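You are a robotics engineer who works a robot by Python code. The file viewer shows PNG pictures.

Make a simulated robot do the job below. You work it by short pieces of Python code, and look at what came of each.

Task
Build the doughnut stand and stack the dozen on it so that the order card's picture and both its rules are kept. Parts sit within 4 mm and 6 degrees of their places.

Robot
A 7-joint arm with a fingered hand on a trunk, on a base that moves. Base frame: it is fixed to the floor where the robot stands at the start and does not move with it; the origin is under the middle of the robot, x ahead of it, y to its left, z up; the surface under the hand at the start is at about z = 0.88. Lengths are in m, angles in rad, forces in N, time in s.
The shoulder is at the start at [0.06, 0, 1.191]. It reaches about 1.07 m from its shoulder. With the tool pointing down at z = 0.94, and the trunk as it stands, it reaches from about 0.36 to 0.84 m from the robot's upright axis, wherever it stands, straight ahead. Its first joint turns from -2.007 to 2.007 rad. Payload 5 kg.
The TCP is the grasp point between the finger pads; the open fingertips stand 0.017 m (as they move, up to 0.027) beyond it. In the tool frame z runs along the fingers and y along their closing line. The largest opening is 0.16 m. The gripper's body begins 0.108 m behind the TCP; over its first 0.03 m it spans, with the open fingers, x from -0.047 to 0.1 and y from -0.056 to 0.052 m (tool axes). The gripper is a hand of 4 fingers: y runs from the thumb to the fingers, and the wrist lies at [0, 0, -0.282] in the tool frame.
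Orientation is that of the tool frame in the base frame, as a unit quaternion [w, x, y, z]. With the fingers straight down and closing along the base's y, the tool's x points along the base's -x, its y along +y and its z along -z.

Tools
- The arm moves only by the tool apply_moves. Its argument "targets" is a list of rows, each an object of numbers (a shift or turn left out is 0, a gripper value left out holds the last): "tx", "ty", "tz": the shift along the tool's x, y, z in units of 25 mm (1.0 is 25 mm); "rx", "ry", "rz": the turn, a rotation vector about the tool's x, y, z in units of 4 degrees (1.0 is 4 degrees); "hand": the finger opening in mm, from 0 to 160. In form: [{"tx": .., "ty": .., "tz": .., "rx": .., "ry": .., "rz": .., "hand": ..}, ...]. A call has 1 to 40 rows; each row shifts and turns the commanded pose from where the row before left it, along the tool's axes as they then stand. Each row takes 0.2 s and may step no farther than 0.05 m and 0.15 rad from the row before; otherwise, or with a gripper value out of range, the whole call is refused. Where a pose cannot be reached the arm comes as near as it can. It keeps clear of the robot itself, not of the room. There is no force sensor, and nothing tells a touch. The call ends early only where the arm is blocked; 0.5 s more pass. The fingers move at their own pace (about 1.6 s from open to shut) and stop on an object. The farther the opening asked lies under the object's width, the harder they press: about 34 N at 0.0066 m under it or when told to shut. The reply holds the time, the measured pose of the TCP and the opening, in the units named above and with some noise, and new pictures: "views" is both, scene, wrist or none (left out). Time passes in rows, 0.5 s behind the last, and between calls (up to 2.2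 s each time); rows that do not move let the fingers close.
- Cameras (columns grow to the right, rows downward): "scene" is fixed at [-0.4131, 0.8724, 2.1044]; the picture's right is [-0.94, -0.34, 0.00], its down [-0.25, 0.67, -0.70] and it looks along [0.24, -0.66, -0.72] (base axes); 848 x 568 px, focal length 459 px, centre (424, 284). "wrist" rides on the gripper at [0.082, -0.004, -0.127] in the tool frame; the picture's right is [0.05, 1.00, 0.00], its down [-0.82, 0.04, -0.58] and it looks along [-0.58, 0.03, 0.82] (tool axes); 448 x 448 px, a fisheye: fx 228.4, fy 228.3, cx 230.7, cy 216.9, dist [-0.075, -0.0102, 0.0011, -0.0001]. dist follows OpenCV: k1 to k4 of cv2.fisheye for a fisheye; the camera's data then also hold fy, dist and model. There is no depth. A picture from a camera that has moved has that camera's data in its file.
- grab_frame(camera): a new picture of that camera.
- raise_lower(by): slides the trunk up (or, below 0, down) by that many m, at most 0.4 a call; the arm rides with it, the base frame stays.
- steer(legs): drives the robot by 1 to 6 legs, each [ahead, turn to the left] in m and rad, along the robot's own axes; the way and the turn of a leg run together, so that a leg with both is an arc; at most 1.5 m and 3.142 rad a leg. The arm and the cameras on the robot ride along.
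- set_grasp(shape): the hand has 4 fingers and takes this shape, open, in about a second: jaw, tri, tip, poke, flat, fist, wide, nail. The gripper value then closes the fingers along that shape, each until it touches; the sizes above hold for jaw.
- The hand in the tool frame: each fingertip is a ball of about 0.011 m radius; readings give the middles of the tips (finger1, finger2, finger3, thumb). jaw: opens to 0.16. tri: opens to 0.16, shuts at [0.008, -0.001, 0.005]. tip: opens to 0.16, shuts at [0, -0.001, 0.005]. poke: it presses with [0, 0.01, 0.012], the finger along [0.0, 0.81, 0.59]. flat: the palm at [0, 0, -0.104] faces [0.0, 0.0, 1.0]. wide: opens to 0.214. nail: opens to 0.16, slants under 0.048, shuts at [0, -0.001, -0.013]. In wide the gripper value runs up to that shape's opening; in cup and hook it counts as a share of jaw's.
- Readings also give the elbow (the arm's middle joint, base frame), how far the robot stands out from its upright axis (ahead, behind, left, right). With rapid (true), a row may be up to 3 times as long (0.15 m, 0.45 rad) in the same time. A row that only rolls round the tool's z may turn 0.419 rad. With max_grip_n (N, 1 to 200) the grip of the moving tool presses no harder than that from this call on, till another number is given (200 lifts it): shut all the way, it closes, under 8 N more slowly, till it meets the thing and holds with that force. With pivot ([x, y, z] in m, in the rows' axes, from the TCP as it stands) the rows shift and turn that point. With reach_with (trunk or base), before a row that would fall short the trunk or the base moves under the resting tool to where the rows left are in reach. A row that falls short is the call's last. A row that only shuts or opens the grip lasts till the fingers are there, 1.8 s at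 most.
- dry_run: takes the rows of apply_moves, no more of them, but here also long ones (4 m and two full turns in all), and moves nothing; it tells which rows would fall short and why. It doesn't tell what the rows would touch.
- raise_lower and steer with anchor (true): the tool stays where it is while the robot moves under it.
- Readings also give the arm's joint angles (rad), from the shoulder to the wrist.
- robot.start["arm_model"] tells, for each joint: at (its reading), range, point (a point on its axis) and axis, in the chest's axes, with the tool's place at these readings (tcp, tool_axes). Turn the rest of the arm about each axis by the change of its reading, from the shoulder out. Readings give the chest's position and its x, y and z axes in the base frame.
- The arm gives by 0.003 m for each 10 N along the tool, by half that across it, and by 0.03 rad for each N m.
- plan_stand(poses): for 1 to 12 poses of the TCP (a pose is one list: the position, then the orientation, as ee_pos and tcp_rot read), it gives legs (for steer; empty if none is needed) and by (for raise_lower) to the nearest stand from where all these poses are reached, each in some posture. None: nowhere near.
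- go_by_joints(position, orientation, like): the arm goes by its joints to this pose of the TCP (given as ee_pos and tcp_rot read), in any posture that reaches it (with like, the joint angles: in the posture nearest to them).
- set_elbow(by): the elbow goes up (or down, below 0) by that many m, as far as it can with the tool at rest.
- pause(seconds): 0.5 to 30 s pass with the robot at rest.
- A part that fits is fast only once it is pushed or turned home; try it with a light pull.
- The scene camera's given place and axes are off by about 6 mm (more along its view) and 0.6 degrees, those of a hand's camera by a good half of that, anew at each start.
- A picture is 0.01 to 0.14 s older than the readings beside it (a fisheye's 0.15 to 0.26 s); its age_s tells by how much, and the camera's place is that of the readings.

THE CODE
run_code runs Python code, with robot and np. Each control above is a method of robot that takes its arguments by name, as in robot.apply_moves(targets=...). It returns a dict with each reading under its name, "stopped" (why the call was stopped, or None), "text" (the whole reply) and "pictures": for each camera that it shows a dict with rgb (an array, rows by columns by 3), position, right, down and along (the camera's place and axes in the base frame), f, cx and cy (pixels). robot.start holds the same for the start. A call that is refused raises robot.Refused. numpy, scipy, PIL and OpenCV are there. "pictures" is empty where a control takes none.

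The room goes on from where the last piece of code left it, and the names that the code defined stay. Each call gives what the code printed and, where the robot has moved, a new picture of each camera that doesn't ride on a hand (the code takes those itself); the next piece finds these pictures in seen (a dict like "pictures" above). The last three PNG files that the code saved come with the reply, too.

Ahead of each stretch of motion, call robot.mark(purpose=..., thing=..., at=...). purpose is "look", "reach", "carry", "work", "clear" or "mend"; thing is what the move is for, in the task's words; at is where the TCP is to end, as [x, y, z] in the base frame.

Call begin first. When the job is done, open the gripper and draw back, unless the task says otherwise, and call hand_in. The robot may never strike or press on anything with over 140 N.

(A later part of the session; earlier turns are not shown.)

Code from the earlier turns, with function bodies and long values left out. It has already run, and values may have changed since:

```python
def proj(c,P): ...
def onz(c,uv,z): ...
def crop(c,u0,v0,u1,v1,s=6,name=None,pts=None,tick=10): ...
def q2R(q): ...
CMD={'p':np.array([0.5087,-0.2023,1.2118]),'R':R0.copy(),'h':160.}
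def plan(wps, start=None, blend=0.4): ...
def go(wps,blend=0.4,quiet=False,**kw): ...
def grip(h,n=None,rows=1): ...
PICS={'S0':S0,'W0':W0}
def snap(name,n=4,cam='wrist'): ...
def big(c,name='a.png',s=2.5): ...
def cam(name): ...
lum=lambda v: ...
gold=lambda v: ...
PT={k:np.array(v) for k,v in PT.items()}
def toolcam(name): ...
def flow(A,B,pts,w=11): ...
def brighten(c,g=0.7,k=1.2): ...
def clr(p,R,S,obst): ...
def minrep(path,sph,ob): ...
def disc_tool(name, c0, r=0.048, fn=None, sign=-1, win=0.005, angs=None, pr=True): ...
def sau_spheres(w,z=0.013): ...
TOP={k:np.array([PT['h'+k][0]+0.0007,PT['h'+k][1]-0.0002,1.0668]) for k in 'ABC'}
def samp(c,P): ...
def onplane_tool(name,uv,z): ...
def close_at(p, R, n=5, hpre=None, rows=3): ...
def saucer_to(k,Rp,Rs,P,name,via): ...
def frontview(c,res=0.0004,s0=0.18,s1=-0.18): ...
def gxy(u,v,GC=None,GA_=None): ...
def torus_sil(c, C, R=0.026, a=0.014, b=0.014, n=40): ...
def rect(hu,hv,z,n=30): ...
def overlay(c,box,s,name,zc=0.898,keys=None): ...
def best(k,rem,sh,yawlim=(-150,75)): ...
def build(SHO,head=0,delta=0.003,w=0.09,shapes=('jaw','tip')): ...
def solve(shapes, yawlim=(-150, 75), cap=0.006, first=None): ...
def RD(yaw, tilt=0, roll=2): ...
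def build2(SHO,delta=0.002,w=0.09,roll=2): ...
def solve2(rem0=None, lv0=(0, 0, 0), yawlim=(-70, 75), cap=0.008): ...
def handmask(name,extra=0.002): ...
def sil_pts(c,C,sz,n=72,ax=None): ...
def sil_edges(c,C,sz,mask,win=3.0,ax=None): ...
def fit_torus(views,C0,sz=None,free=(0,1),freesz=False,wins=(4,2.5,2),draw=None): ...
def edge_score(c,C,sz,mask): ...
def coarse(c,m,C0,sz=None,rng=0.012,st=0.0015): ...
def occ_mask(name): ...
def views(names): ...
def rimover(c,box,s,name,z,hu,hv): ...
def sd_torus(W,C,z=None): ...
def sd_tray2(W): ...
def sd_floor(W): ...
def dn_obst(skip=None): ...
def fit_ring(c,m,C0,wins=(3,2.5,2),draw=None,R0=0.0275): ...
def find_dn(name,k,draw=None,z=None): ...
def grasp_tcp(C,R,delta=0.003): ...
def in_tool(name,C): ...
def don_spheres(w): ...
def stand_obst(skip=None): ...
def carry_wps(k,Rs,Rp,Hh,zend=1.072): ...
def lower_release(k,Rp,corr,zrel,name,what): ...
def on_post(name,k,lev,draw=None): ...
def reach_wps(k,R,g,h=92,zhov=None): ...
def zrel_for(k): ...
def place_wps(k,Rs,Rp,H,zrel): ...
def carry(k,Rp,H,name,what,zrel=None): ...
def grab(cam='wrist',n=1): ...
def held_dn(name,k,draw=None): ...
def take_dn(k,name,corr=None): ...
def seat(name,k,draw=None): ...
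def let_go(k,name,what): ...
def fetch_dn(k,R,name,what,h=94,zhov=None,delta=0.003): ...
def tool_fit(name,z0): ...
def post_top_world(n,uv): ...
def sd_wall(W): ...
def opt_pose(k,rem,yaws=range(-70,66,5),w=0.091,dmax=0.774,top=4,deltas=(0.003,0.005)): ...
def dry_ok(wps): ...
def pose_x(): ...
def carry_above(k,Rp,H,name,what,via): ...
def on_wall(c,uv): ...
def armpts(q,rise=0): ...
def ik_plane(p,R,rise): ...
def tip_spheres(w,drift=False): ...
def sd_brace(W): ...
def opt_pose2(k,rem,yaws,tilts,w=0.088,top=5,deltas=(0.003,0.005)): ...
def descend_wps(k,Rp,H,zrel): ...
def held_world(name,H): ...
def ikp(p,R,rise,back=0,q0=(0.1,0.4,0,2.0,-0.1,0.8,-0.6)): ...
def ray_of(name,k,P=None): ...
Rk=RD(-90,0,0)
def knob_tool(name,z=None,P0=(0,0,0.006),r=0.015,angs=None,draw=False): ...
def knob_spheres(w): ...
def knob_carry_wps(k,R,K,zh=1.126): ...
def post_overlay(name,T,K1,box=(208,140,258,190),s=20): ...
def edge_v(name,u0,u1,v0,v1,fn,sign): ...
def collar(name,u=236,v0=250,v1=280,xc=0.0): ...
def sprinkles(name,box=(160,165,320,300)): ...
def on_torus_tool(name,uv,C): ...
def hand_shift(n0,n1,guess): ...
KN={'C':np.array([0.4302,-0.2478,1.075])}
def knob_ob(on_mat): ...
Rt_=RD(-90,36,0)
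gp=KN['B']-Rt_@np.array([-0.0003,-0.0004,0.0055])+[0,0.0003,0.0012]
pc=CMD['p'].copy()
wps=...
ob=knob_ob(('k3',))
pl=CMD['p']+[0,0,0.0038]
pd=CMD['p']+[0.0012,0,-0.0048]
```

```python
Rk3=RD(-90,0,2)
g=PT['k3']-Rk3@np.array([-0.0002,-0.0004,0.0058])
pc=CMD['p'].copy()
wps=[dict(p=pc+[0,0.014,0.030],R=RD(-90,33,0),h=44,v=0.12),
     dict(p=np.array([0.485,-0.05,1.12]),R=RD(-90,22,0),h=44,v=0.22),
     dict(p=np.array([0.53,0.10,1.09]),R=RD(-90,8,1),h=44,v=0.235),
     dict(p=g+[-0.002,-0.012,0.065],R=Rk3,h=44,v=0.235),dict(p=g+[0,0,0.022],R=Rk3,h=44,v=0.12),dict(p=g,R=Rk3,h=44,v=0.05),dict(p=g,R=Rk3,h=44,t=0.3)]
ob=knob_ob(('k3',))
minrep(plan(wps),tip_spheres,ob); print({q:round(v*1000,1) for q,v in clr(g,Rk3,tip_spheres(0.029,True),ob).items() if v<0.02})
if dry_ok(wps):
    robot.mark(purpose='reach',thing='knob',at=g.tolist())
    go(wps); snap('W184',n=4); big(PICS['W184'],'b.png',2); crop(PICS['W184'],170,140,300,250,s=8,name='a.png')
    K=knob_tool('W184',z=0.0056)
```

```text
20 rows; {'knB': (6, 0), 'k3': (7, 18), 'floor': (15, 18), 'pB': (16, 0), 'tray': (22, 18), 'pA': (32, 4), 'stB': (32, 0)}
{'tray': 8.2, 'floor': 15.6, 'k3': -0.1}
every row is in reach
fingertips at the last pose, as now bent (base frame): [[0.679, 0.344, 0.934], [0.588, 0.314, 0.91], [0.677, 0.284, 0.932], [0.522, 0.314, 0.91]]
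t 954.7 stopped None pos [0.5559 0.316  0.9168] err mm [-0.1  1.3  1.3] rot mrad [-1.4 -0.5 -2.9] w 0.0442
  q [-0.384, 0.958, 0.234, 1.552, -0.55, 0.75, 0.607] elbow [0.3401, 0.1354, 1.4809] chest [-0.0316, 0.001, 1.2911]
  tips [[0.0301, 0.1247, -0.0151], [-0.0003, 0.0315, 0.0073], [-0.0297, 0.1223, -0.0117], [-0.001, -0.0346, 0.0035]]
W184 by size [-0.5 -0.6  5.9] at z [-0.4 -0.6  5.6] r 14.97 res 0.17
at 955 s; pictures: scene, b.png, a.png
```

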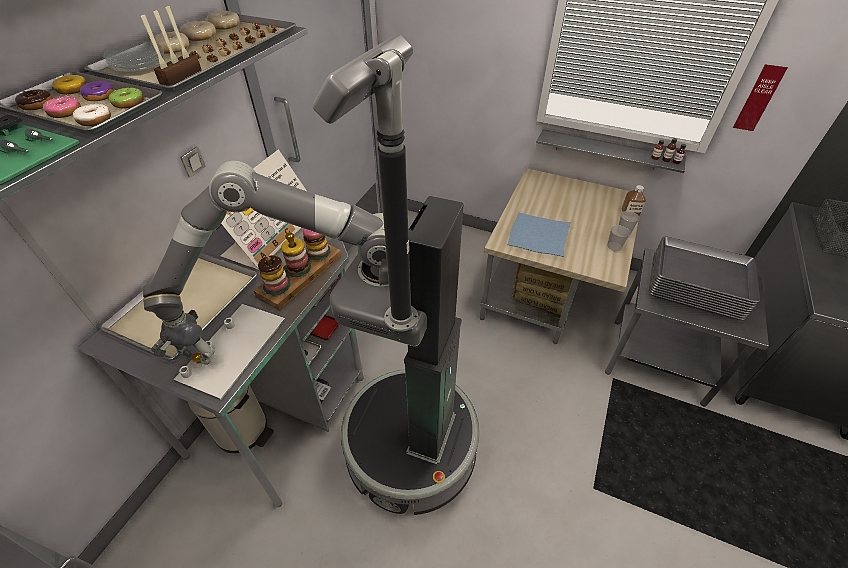

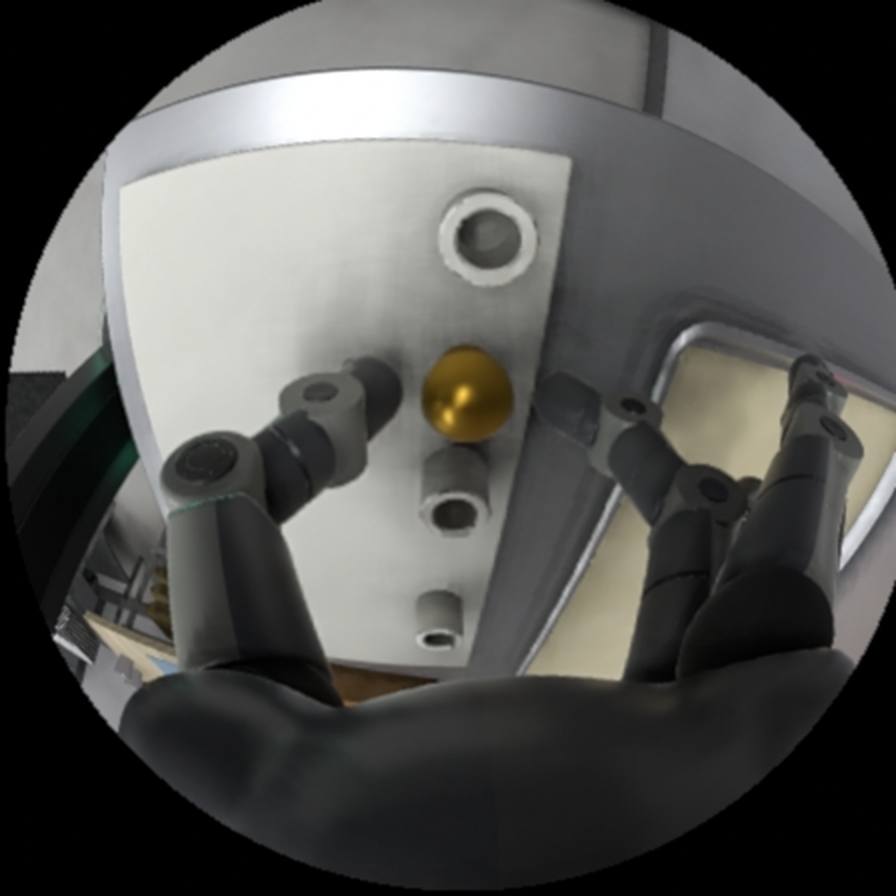

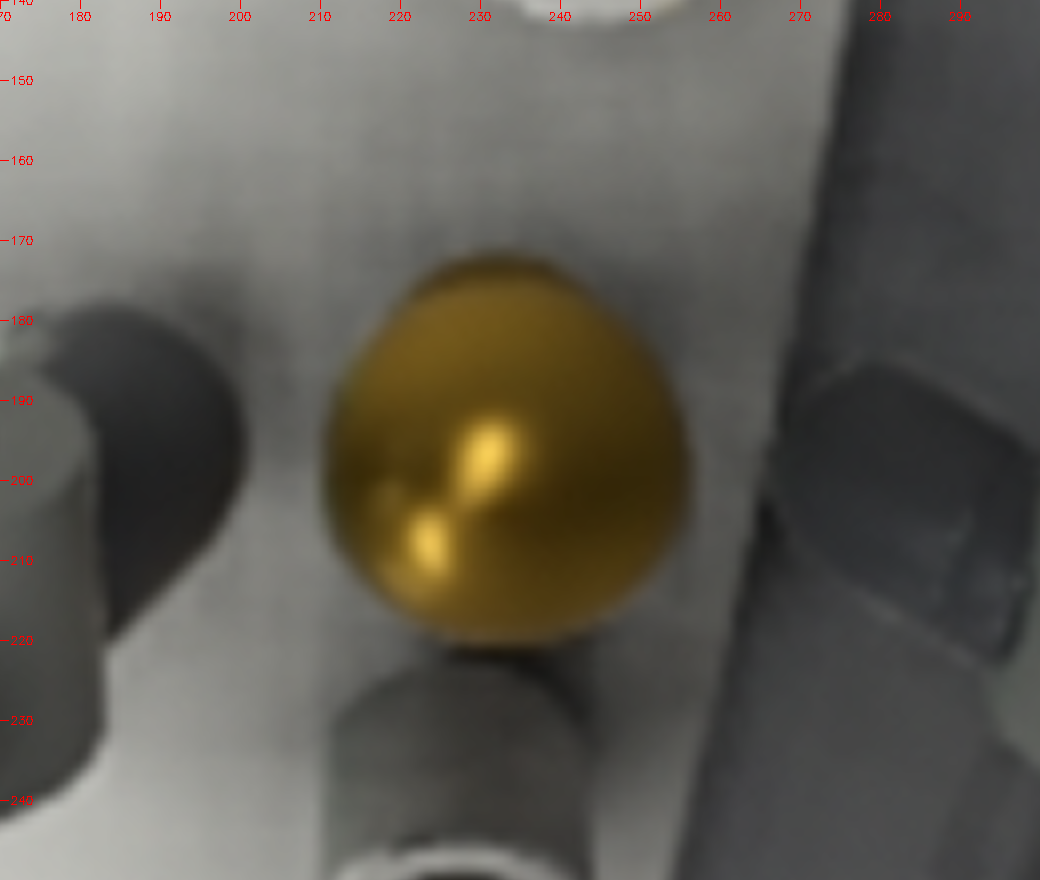

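```python
grip(0,5,rows=3); snap('W185',n=4); crop(PICS['W185'],170,140,300,250,s=8,name='a.png')
K=knob_tool('W185',z=0.0058)
crop(PICS['W174'],250,30,300,80,s=16,name='b.png',tick=5)
print(onz(cam('W174'),(274.0,53.0),1.0668))
```

```text
t 956.6 stopped None pos [0.5558 0.3159 0.9168] err mm [-0.2  1.2  1.3] rot mrad [-1.4 -0.5 -2.9] w 0.0258
  q [-0.382, 0.958, 0.236, 1.552, -0.55, 0.75, 0.607] elbow [0.3401, 0.1354, 1.4809] chest [-0.0315, 0.001, 1.2911]
  tips [[0.0301, 0.103, 0.0013], [0.0006, 0.022, 0.0073], [-0.0302, 0.1112, -0.0035], [0.0006, -0.0267, 0.004]]
W185 by size [-0.  -1.   5.2] at z [-0.4 -1.   5.8] r 15.07 res 0.2
[ 0.4806 -0.0354  1.0668]
at 957 s; pictures: scene, a.png, b.png
```

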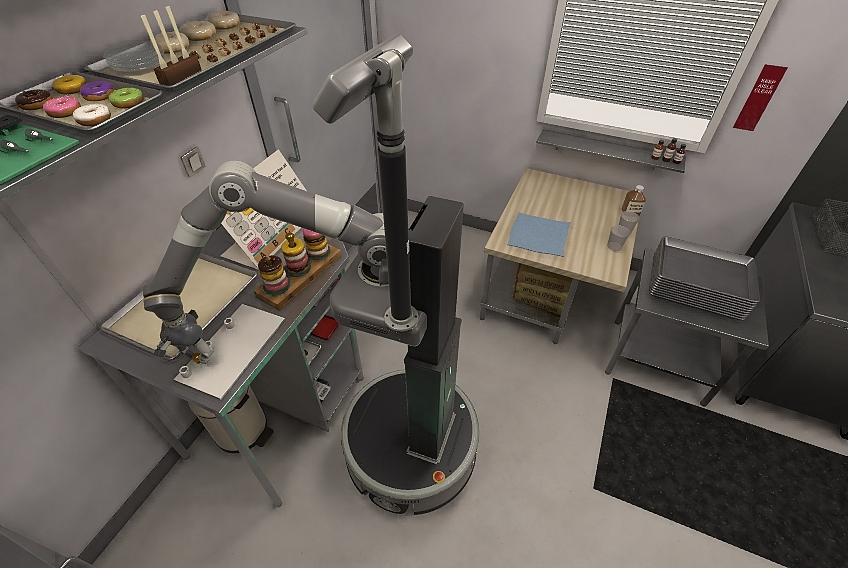

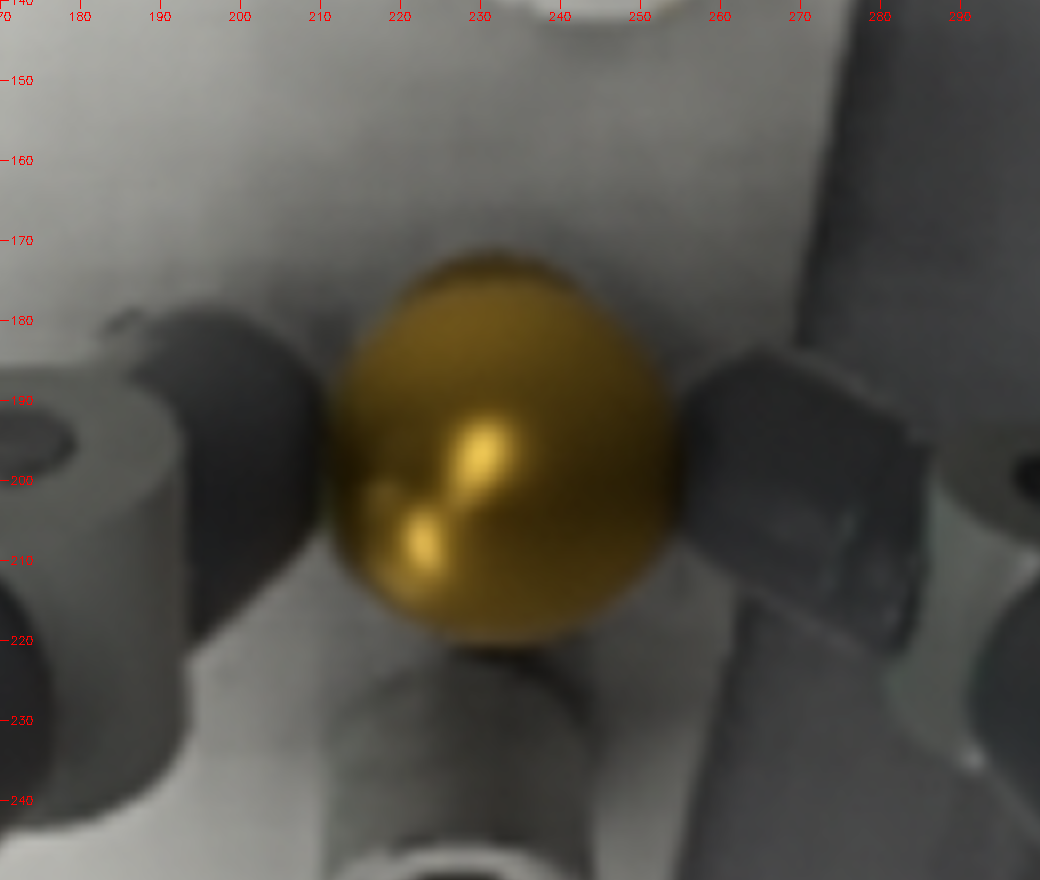

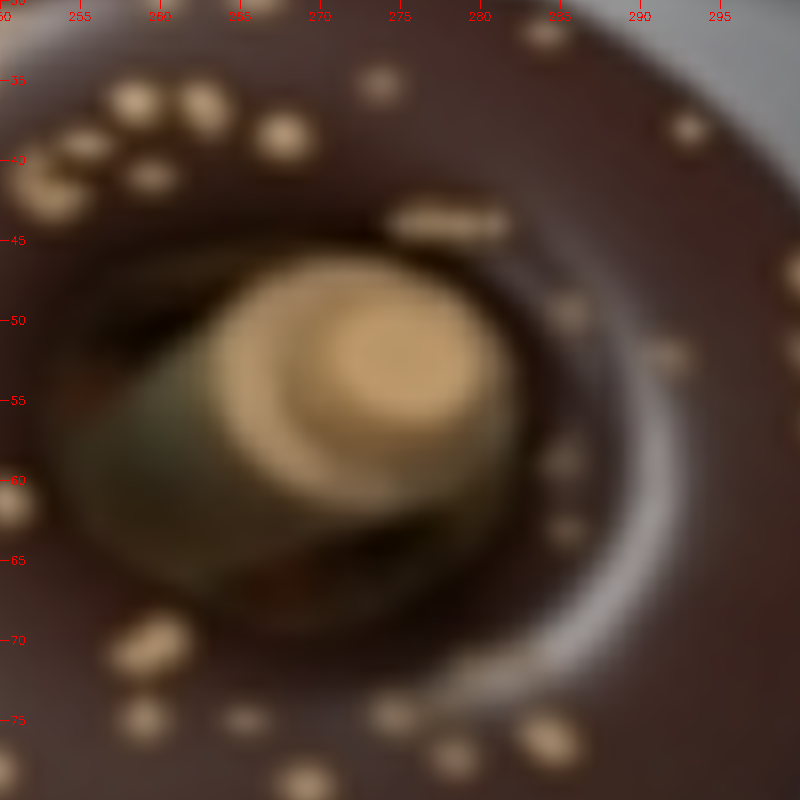

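```python
TOP['A']=onz(cam('W174'),(275.3,52.3),1.0668); print(TOP['A'])
pc=CMD['p'].copy(); ov=TOP['A']-Rk3@K
wps=[dict(p=pc+[0,0,0.04],R=Rk3,h=0,v=0.09),
     dict(p=np.array([0.52,0.13,1.08]),R=Rk3,h=0,v=0.2),
     dict(p=np.r_[ov[:2]+[0.008,0.035],1.131],R=Rk3,h=0,v=0.18),
     dict(p=np.r_[ov[:2],1.126],R=Rk3,h=0,v=0.08),dict(p=np.r_[ov[:2],1.126],R=Rk3,h=0,t=0.3)]
ob=knob_ob(()); ob.pop('floor')
minrep(plan(wps),knob_spheres,ob)
def axis_overlay(name,K1,box,s):
    ct=toolcam(name); Rm=q2R(PICS[name]['read']['tcp_rot']); dn=Rm.T@np.array([0,0,-1.])
    e1=np.cross([0,1,0],dn); e1/=np.linalg.norm(e1); e2=np.cross(dn,e1)
    zk=(np.array(PICS[name]['read']['ee_pos'])+Rm@K1)[2]
    def rg(d,r,n): return [proj(ct,K1+dn*d+r*(np.cos(t)*e1+np.sin(t)*e2)) for t in np.linspace(0,2*np.pi,n,endpoint=False)]
    pts=rg(zk-1.0548,0.008,24)+rg(0.02,0.010,24)
    if zk>1.105: pts+=rg(zk-1.0668,0.0036,16)
    for dz in np.arange(0.002,0.02,0.003):
        for sg in (-1,1): pts.append(proj(ct,K1+dn*(zk-1.0548+dz)+sg*0.008*e2))
    crop(brighten(PICS[name],0.8,1.05),*box,s=s,name='a.png',pts=pts,tick=5)
if dry_ok(wps):
    robot.mark(purpose='carry',thing='knob',at=[float(TOP['A'][0]),float(TOP['A'][1]),1.081])
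    go(wps); snap('W186',n=4); big(PICS['W186'],'b.png',2)
    K1=knob_tool('W186',z=K[2]); axis_overlay('W186',K1,(208,142,252,186),22)
```

```text
[ 0.4817 -0.0345  1.0668]
18 rows; {'tray': (13, 0), 'cup2': (22, 0), 'cup3': (27, 0), 'pA': (28, 16), 'stA': (58, 11), 'cup1': (86, 5), 'stB': (87, 16)}
every row is in reach
fingertips at the last pose, as now bent (base frame): [[0.585, -0.006, 1.128], [0.504, -0.036, 1.119], [0.594, -0.066, 1.133], [0.455, -0.036, 1.12]]
t 960.4 stopped None pos [ 0.4831 -0.0346  1.1255] err mm [ 0.7 -0.5 -0.5] rot mrad [-1.4 -0.5 -2.9] w 0.0254
  q [0.347, 0.267, 0.302, 2.091, -0.347, 0.887, -0.209] elbow [0.1661, -0.0372, 1.6517] chest [-0.0304, -0.0004, 1.2908]
  tips [[0.0298, 0.1005, 0.0016], [0.0006, 0.022, 0.0073], [-0.0302, 0.1112, -0.0035], [0.0006, -0.0267, 0.004]]
W186 by size [-2.5 -0.5  9.6] at z [-0.3 -0.6  5.8] r 14.58 res 0.2
at 960 s; pictures: scene, b.png, a.png
```

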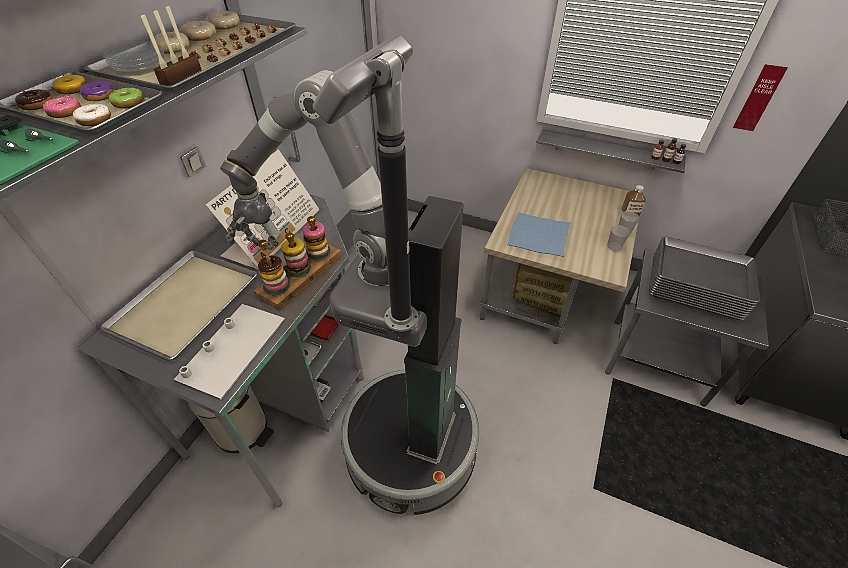

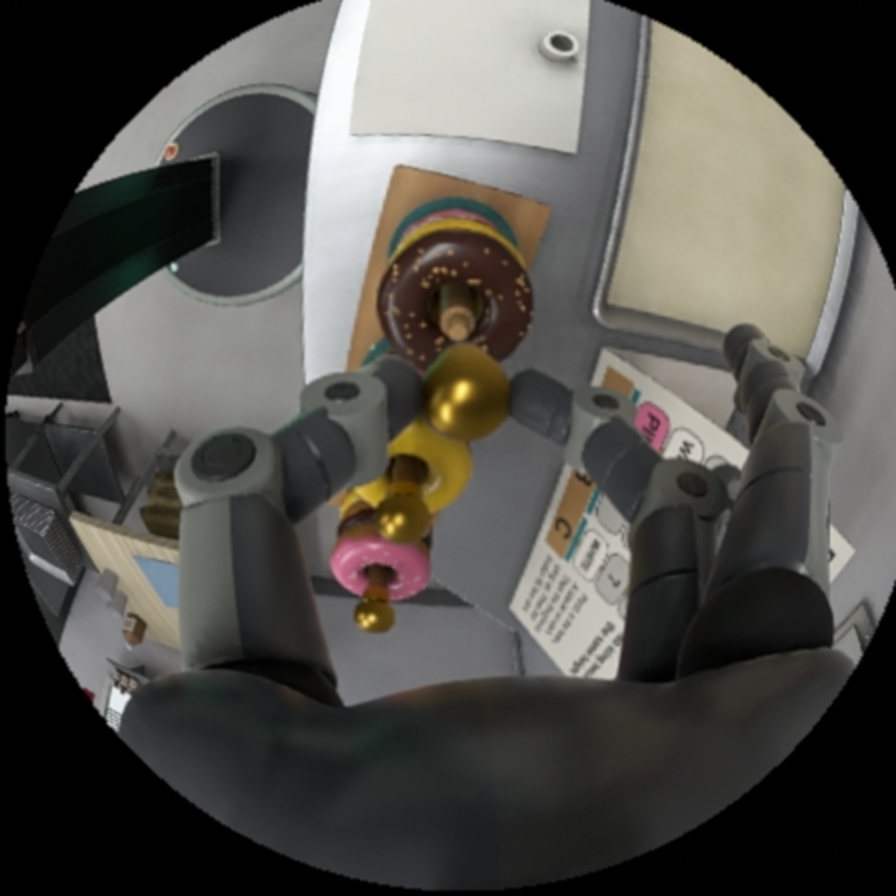

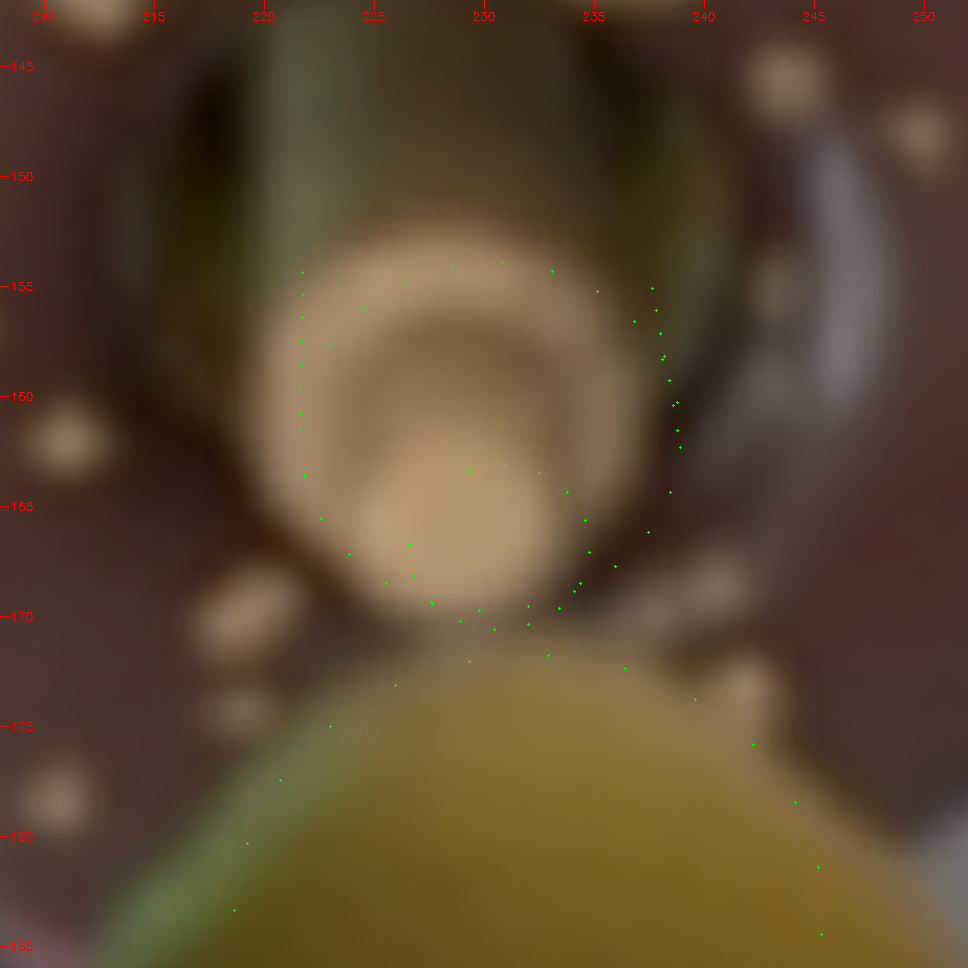

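```python
p1=CMD['p']+Rk@np.array([0.0008,-0.0018,0]); p1[2]=1.0965
wps=[dict(p=p1+[0,0,0.010],R=Rk3,h=0,v=0.06),dict(p=p1,R=Rk3,h=0,v=0.03),dict(p=p1,R=Rk3,h=0,t=0.2)]
go(wps); snap('W187',n=4); K1=knob_tool('W187',z=K[2]); axis_overlay('W187',K1,(206,140,256,190),20)
```

```text
t 961.9 stopped None pos [ 0.4811 -0.0331  1.0959] err mm [ 0.5  0.2 -0.6] rot mrad [-2.7 -1.9 -5.7] w 0.0254
  q [0.333, 0.319, 0.29, 2.117, -0.349, 0.799, -0.159] elbow [0.1849, -0.0395, 1.649] chest [-0.0303, -0.0005, 1.2908]
  tips [[0.0298, 0.1005, 0.0016], [0.0006, 0.022, 0.0073], [-0.0302, 0.1112, -0.0035], [0.0006, -0.0267, 0.004]]
W187 by size [-2.2 -0.7  8.4] at z [-0.7 -0.8  5.8] r 14.71 res 0.24
at 962 s; pictures: scene, a.png
```

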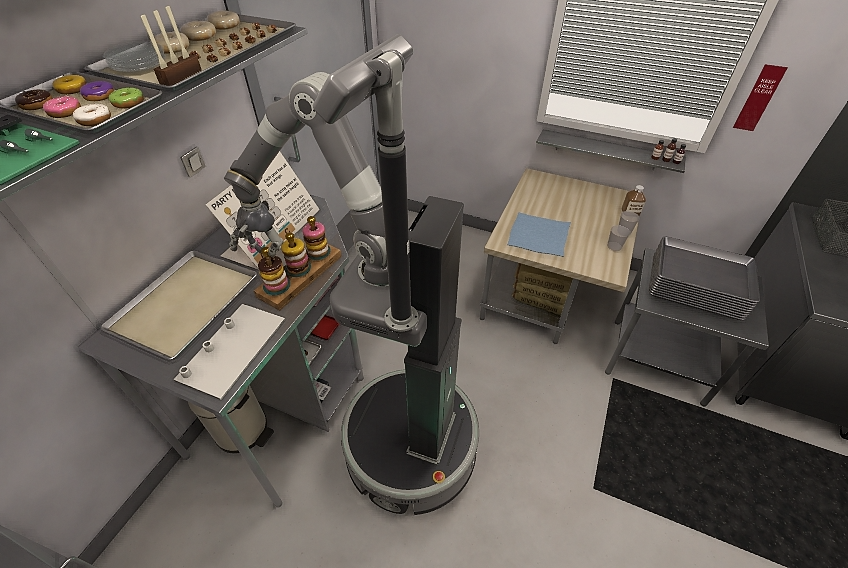

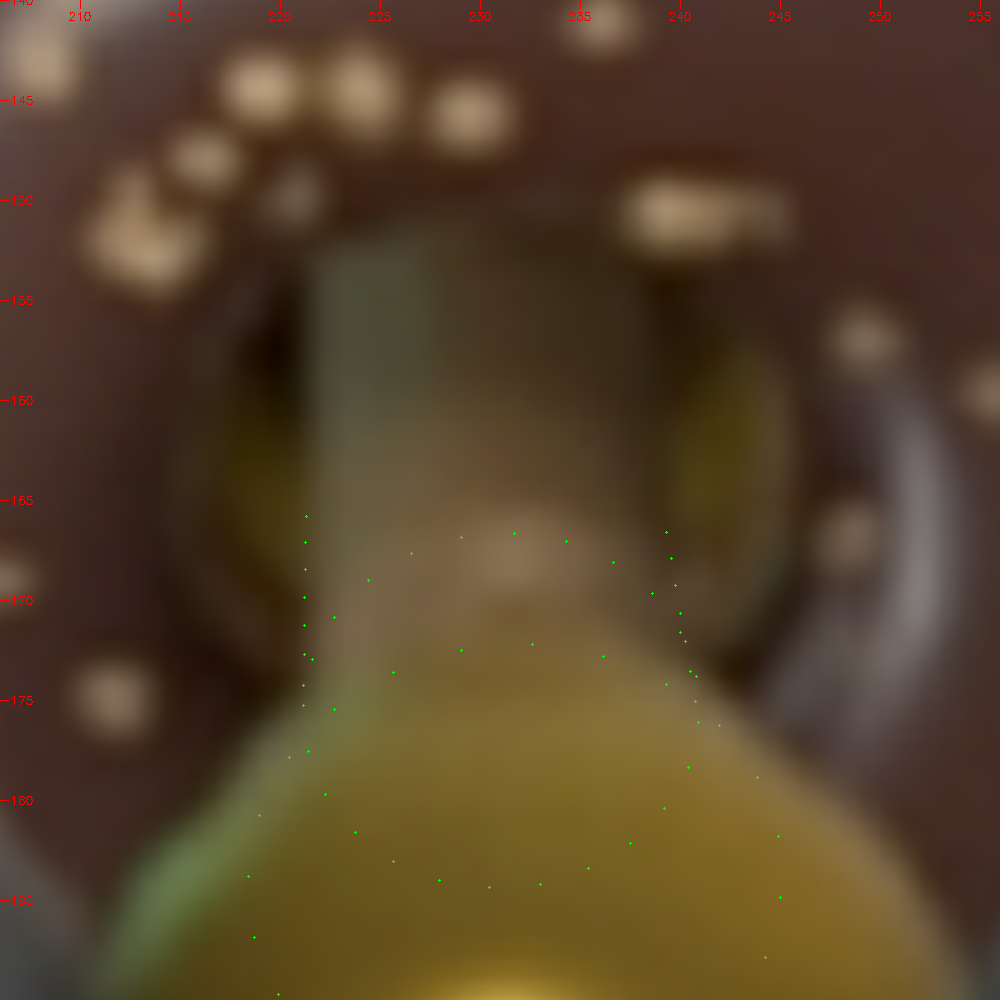

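```python
p2=CMD['p']+[0,0.0002,-0.0155]
wps=[dict(p=p2,R=Rk3,h=0,v=0.02),dict(p=p2,R=Rk3,h=0,t=0.2)]
go(wps); snap('W188',n=4); K2=knob_tool('W188',z=K[2])
axis_overlay('W188',K2,(190,130,280,230),10)
```

```text
t 963.4 stopped None pos [ 0.4819 -0.0332  1.0823] err mm [ 1.3 -0.1  1.3] rot mrad [-0.  1.  0.] w 0.0254
  q [0.325, 0.346, 0.281, 2.124, -0.353, 0.761, -0.134] elbow [0.1887, -0.0449, 1.6453] chest [-0.0304, -0.0004, 1.2909]
  tips [[0.0298, 0.1005, 0.0016], [0.0006, 0.022, 0.0073], [-0.0302, 0.1112, -0.0035], [0.0006, -0.0267, 0.004]]
W188 by size [-1.5 -0.7  6.6] at z [-1.  -0.7  5.8] r 14.91 res 0.32
at 963 s; pictures: scene, a.png
```

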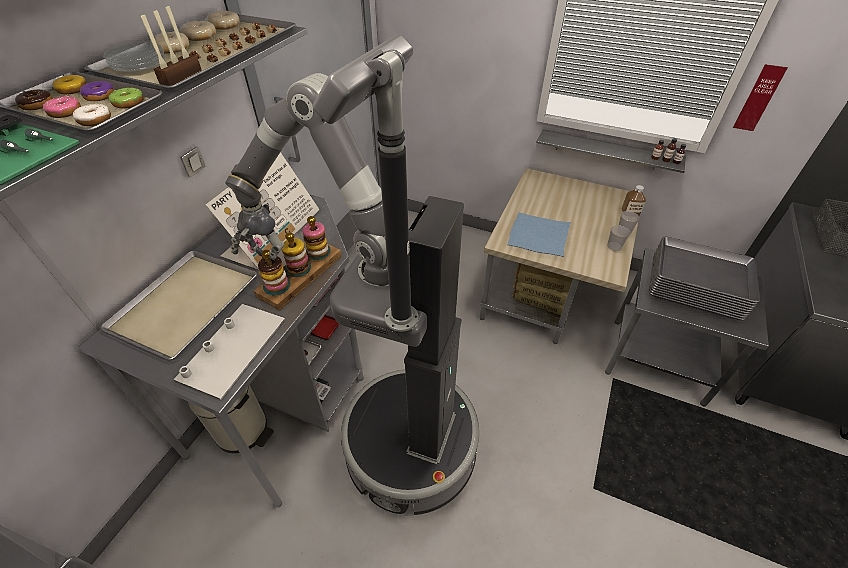

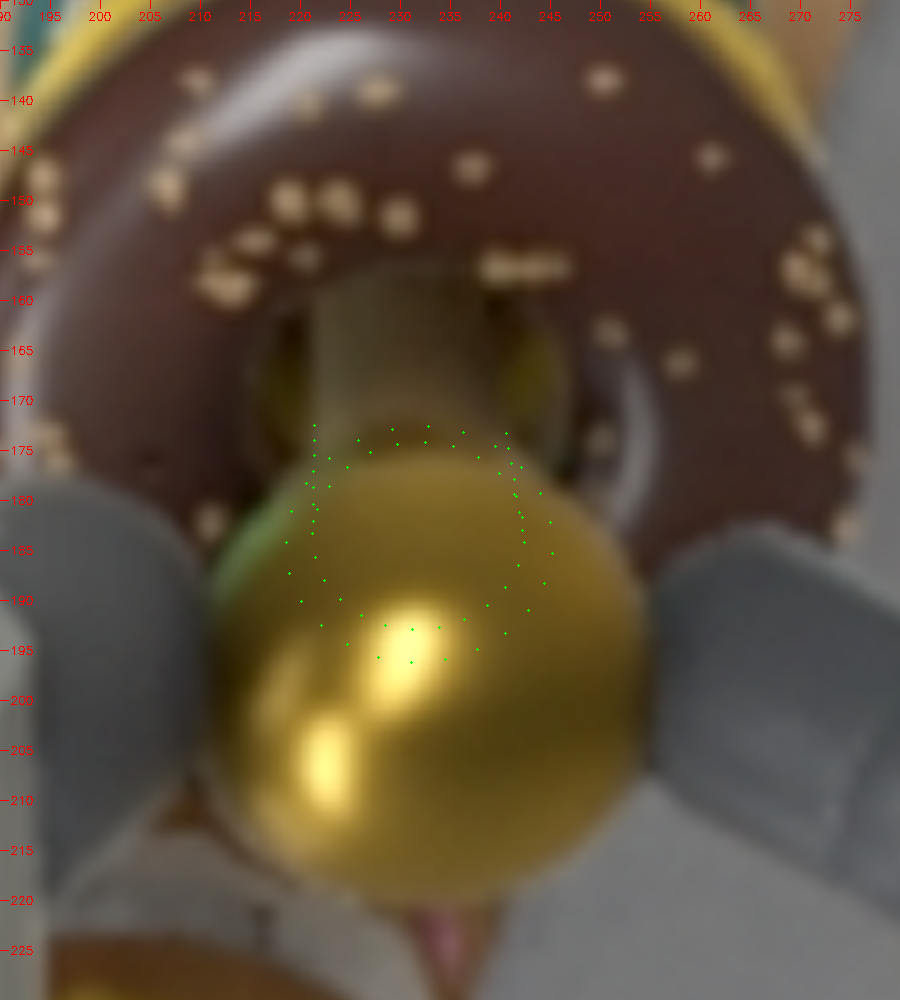

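```python
p3=np.r_[CMD['p'][:2]+[-0.0005,-0.0008],0.9945]
st=dict(CMD); st['h']=116
wps=[dict(p=p3+[0,0,0.04],R=Rk,h=116,v=0.11),dict(p=p3+[0,0,0.015],R=Rk,h=116,v=0.11),dict(p=p3,R=Rk,h=116,v=0.05),dict(p=p3,R=Rk,h=116,t=0.2)]
ob=knob_ob(())
minrep(plan(wps+[dict(p=p3-[0,0,0.018])],start=st),tip_spheres,ob)
robot.mark(purpose='work',thing='knob on post A',at=[float(p3[0]),float(p3[1]),0.977])
grip(116)
go(wps); snap('W189',n=4); big(brighten(PICS['W189'],0.8,1.05),'b.png',2); crop(brighten(PICS['W189'],0.7,1.1),180,215,290,345,s=8,name='a.png')
collar('W189',u=236,v0=245,v1=280)
```

```text
9 rows; {'stA': (4, 8), 'pA': (16, 8), 'sauA': (40, 8), 'board': (47, 8), 'knB': (50, 8), 'stB': (54, 8), 'pB': (61, 8)}
t 965.4 stopped None pos [ 0.4816 -0.0343  1.0812] err mm [ 1.  -1.2  0.2] rot mrad [-0.  1.  0.] w 0.1156
  q [0.323, 0.347, 0.281, 2.126, -0.353, 0.757, -0.133] elbow [0.1924, -0.0404, 1.6416] chest [-0.0303, -0.0005, 1.2908]
  tips [[0.0299, 0.123, -0.0125], [0.0002, 0.0685, 0.0061], [-0.0305, 0.1234, -0.0146], [0.0002, -0.0703, 0.0039]]
t 967.1 stopped None pos [ 0.4809 -0.0339  0.9935] err mm [ 0.8  0.  -1. ] rot mrad [ 5.7 -2.8 -4.2] w 0.1159
  q [0.271, 0.545, 0.22, 2.114, -0.374, 0.579, -0.031] elbow [0.2578, -0.0554, 1.6011] chest [-0.0303, -0.0005, 1.2908]
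  tips [[0.0301, 0.1221, -0.0132], [0.0002, 0.0685, 0.0061], [-0.0305, 0.1234, -0.0146], [0.0, -0.071, 0.0041]]
W189 collar edge v 264.39 tool [ 10.   -0.4 -64.2] world z 1.0577
at 967 s; pictures: scene, b.png, a.png
```

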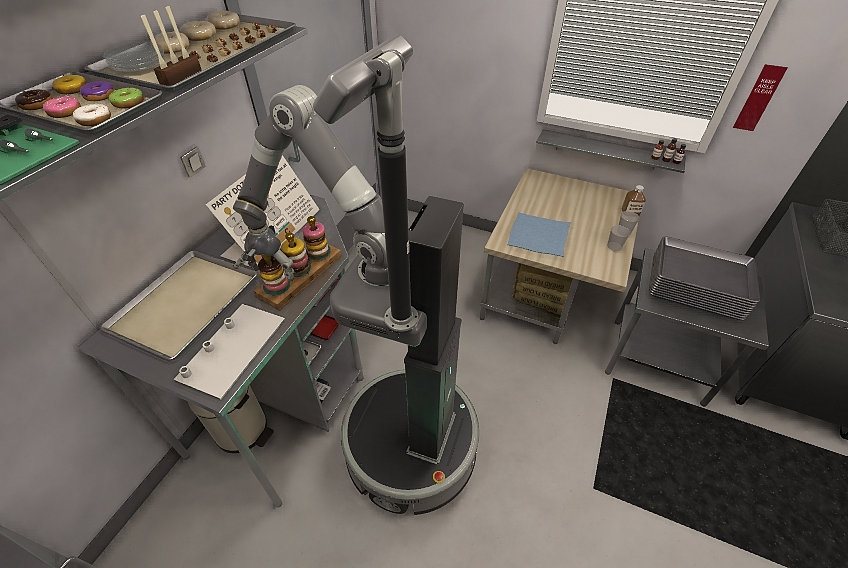

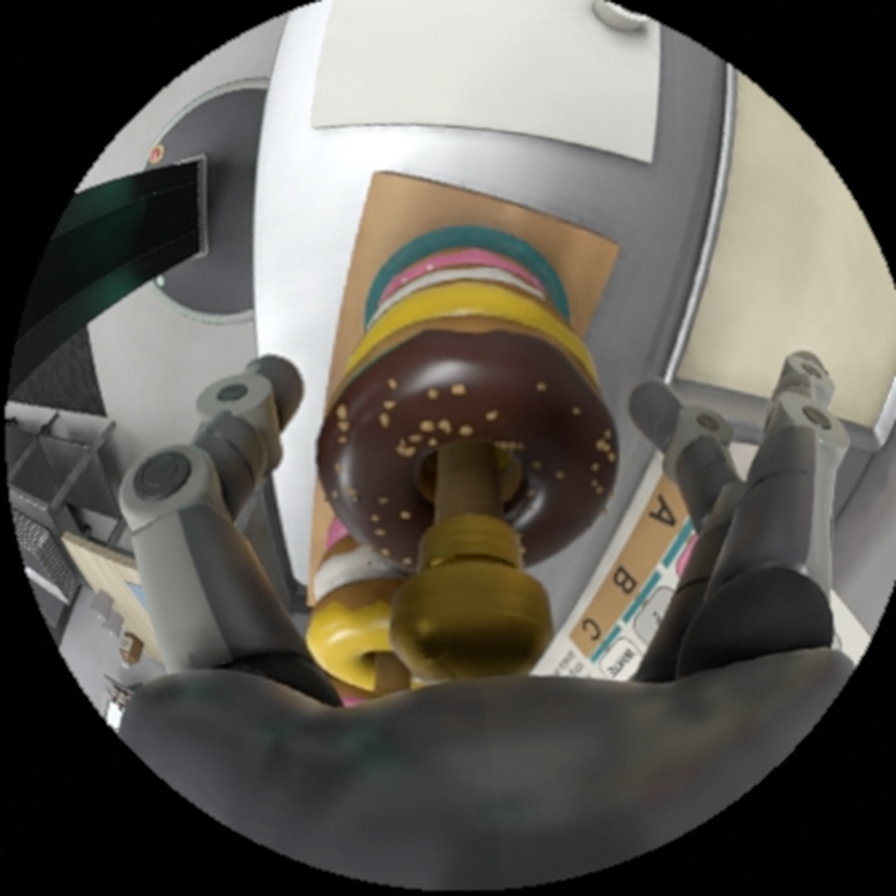

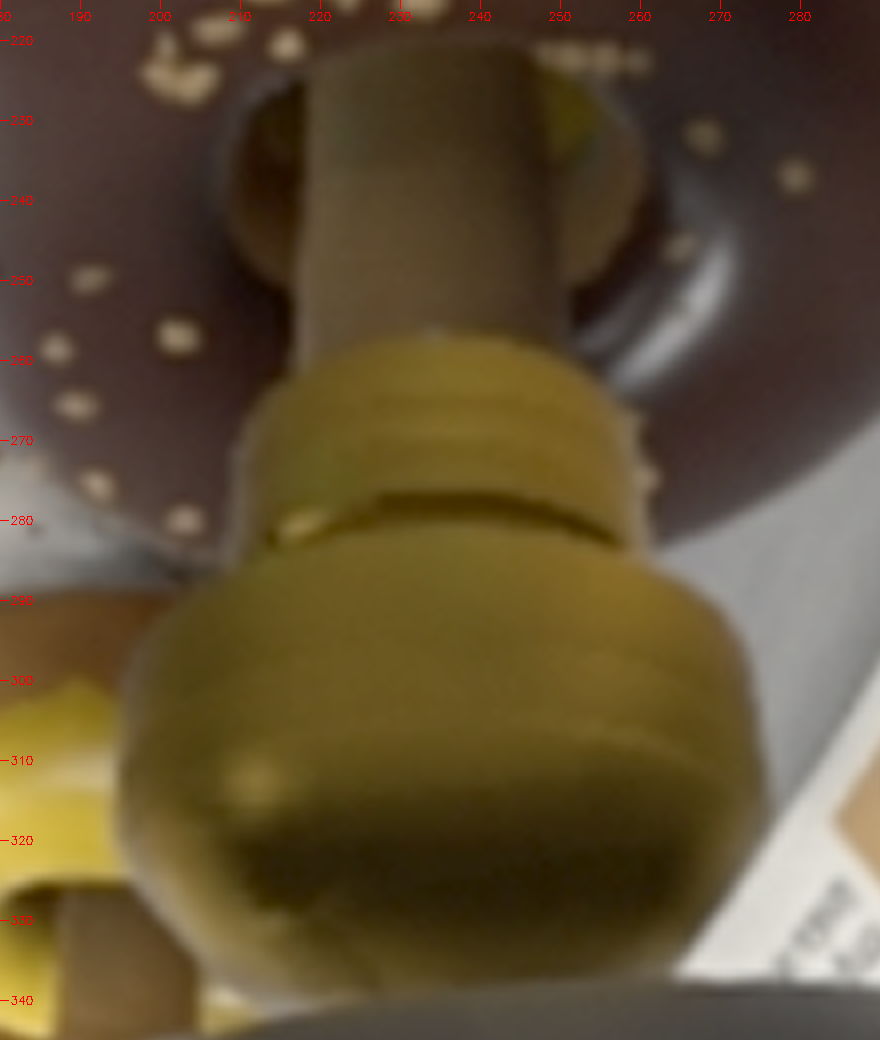

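```python
p4=np.r_[CMD['p'][:2],0.967]
go([dict(p=np.r_[CMD['p'][:2],0.984],R=Rk,h=116,v=0.03),dict(p=p4,R=Rk,h=116,v=0.018),dict(p=p4,R=Rk,h=116,t=0.1)])
snap('W190',n=3); collar('W190',u=236,v0=275,v1=302)
crop(brighten(PICS['W190'],0.7,1.1),180,215,290,345,s=8,name='a.png')
```

```text
t 969.0 stopped None pos [ 0.4822 -0.0349  0.9758] err mm [ 2.1 -1.   8.8] rot mrad [  2.8 -11.3  -2.8] w 0.1159
  q [0.251, 0.586, 0.199, 2.107, -0.377, 0.534, -0.003] elbow [0.2698, -0.0565, 1.592] chest [-0.0324, 0.0001, 1.2914]
  tips [[0.0301, 0.1221, -0.0132], [0.0002, 0.0685, 0.0061], [-0.0305, 0.1234, -0.0146], [0.0, -0.071, 0.0041]]
W190 collar edge v 289.52 tool [ 10.   -0.6 -76.9] world z 1.0527
at 969 s; pictures: scene, a.png
```

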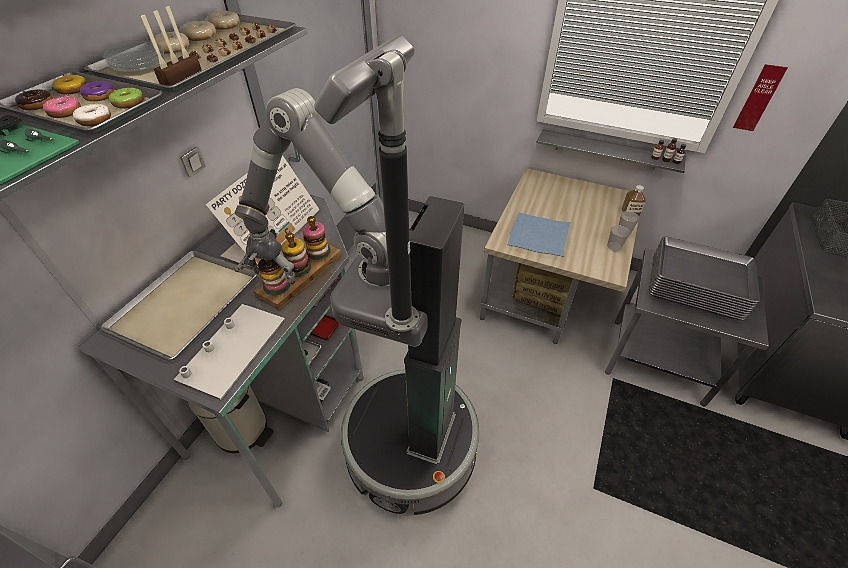

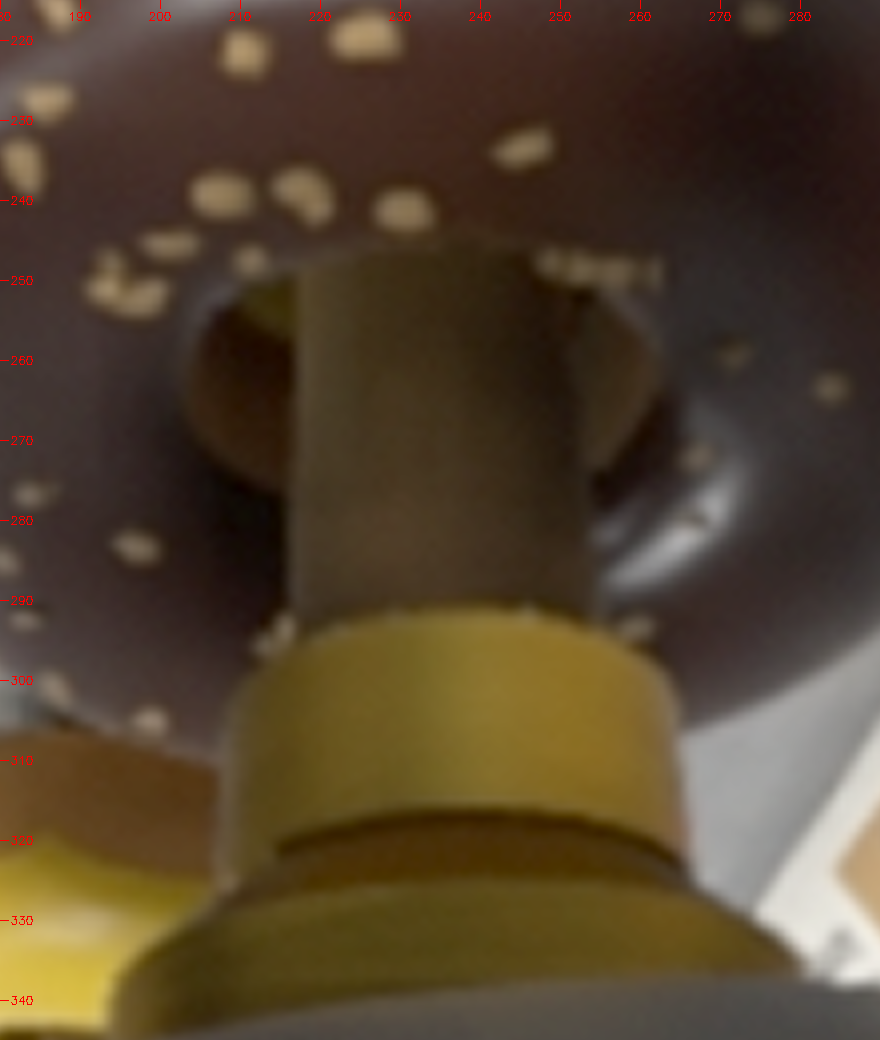

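```python
KN['A']=np.array([0.4807,-0.0332,1.0750])
Rt_=RD(-90,36,0)
gp=KN['A']-Rt_@np.array([-0.0003,-0.0008,0.0055])+[-0.0005,0.0003,0.0008]
pc=CMD['p'].copy()
robot.mark(purpose='work',thing='knob on post A (light pull check)',at=gp.tolist())
p8=np.r_[pc[:2],0.9945]
wps=[dict(p=p8,R=Rk,h=116,v=0.05),dict(p=np.r_[pc[:2],1.035],R=RD(-90,6,0),h=116,v=0.1),dict(p=np.r_[gp[:2],1.066],R=RD(-90,22,0),h=116,v=0.08,w=0.55),
     dict(p=gp+[0,0,-0.004],R=RD(-90,28,0),h=116,v=0.04,w=0.5),dict(p=gp+[0,0,-0.004],R=RD(-90,28,0),h=44),dict(p=gp,R=Rt_,h=44,w=0.4),dict(p=gp,R=Rt_,h=44,t=1.0)]
ob=knob_ob(())
minrep(plan(wps)[3:],tip_spheres,ob); print([(round(float(p[2]),3),h) for p,_,h in plan(wps)])
if dry_ok(wps):
    go(wps); snap('W191',n=3); big(brighten(PICS['W191'],0.8,1.05),'b.png',2); crop(brighten(PICS['W191'],0.7,1.1),180,135,290,235,s=9,name='a.png'); knob_tool('W191',z=0.0055)
```

```text
15 rows; {'knA': (6, 9), 'pA': (13, 5), 'stA': (14, 0), 'stB': (60, 0), 'knB': (60, 0), 'sauA': (61, 0), 'board': (69, 0)}
[(0.97, 116.0), (0.977, 116.0), (0.986, 116.0), (0.999, 116.0), (1.016, 116.0), (1.033, 116.0), (1.047, 116.0), (1.058, 116.0), (1.068, 44.0), (1.075, 44.0), (1.078, 44.0), (1.08, 44.0), (1.08, 44.0), (1.08, 44.0), (1.08, 44.0), (1.08, 44.0), (1.08, 44.0), (1.08, 44.0)]
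every row is in reach
fingertips at the last pose, as now bent (base frame): [[0.603, 0.001, 1.072], [0.55, -0.034, 1.074], [0.605, -0.046, 1.109], [0.41, -0.033, 1.076]]
t 973.2 stopped None pos [ 0.4808 -0.0303  1.0788] err mm [-0.2 -0.9 -1.3] rot mrad [ 0.  -4.5 -0. ] w 0.0448
  q [-0.349, 0.497, -0.065, 2.054, -1.028, 1.094, 0.541] elbow [0.2358, 0.0731, 1.6116] chest [-0.0312, 0.0001, 1.2904]
  tips [[0.0301, 0.1158, -0.008], [-0.0007, 0.0319, 0.0059], [-0.0305, 0.1231, -0.0129], [0.0004, -0.0346, 0.004]]
W191 by size [-8.7  0.2 16.5] at z [-2.1 -0.3  5.5] r 13.84 res 0.62
at 973 s; pictures: scene, b.png, a.png
```

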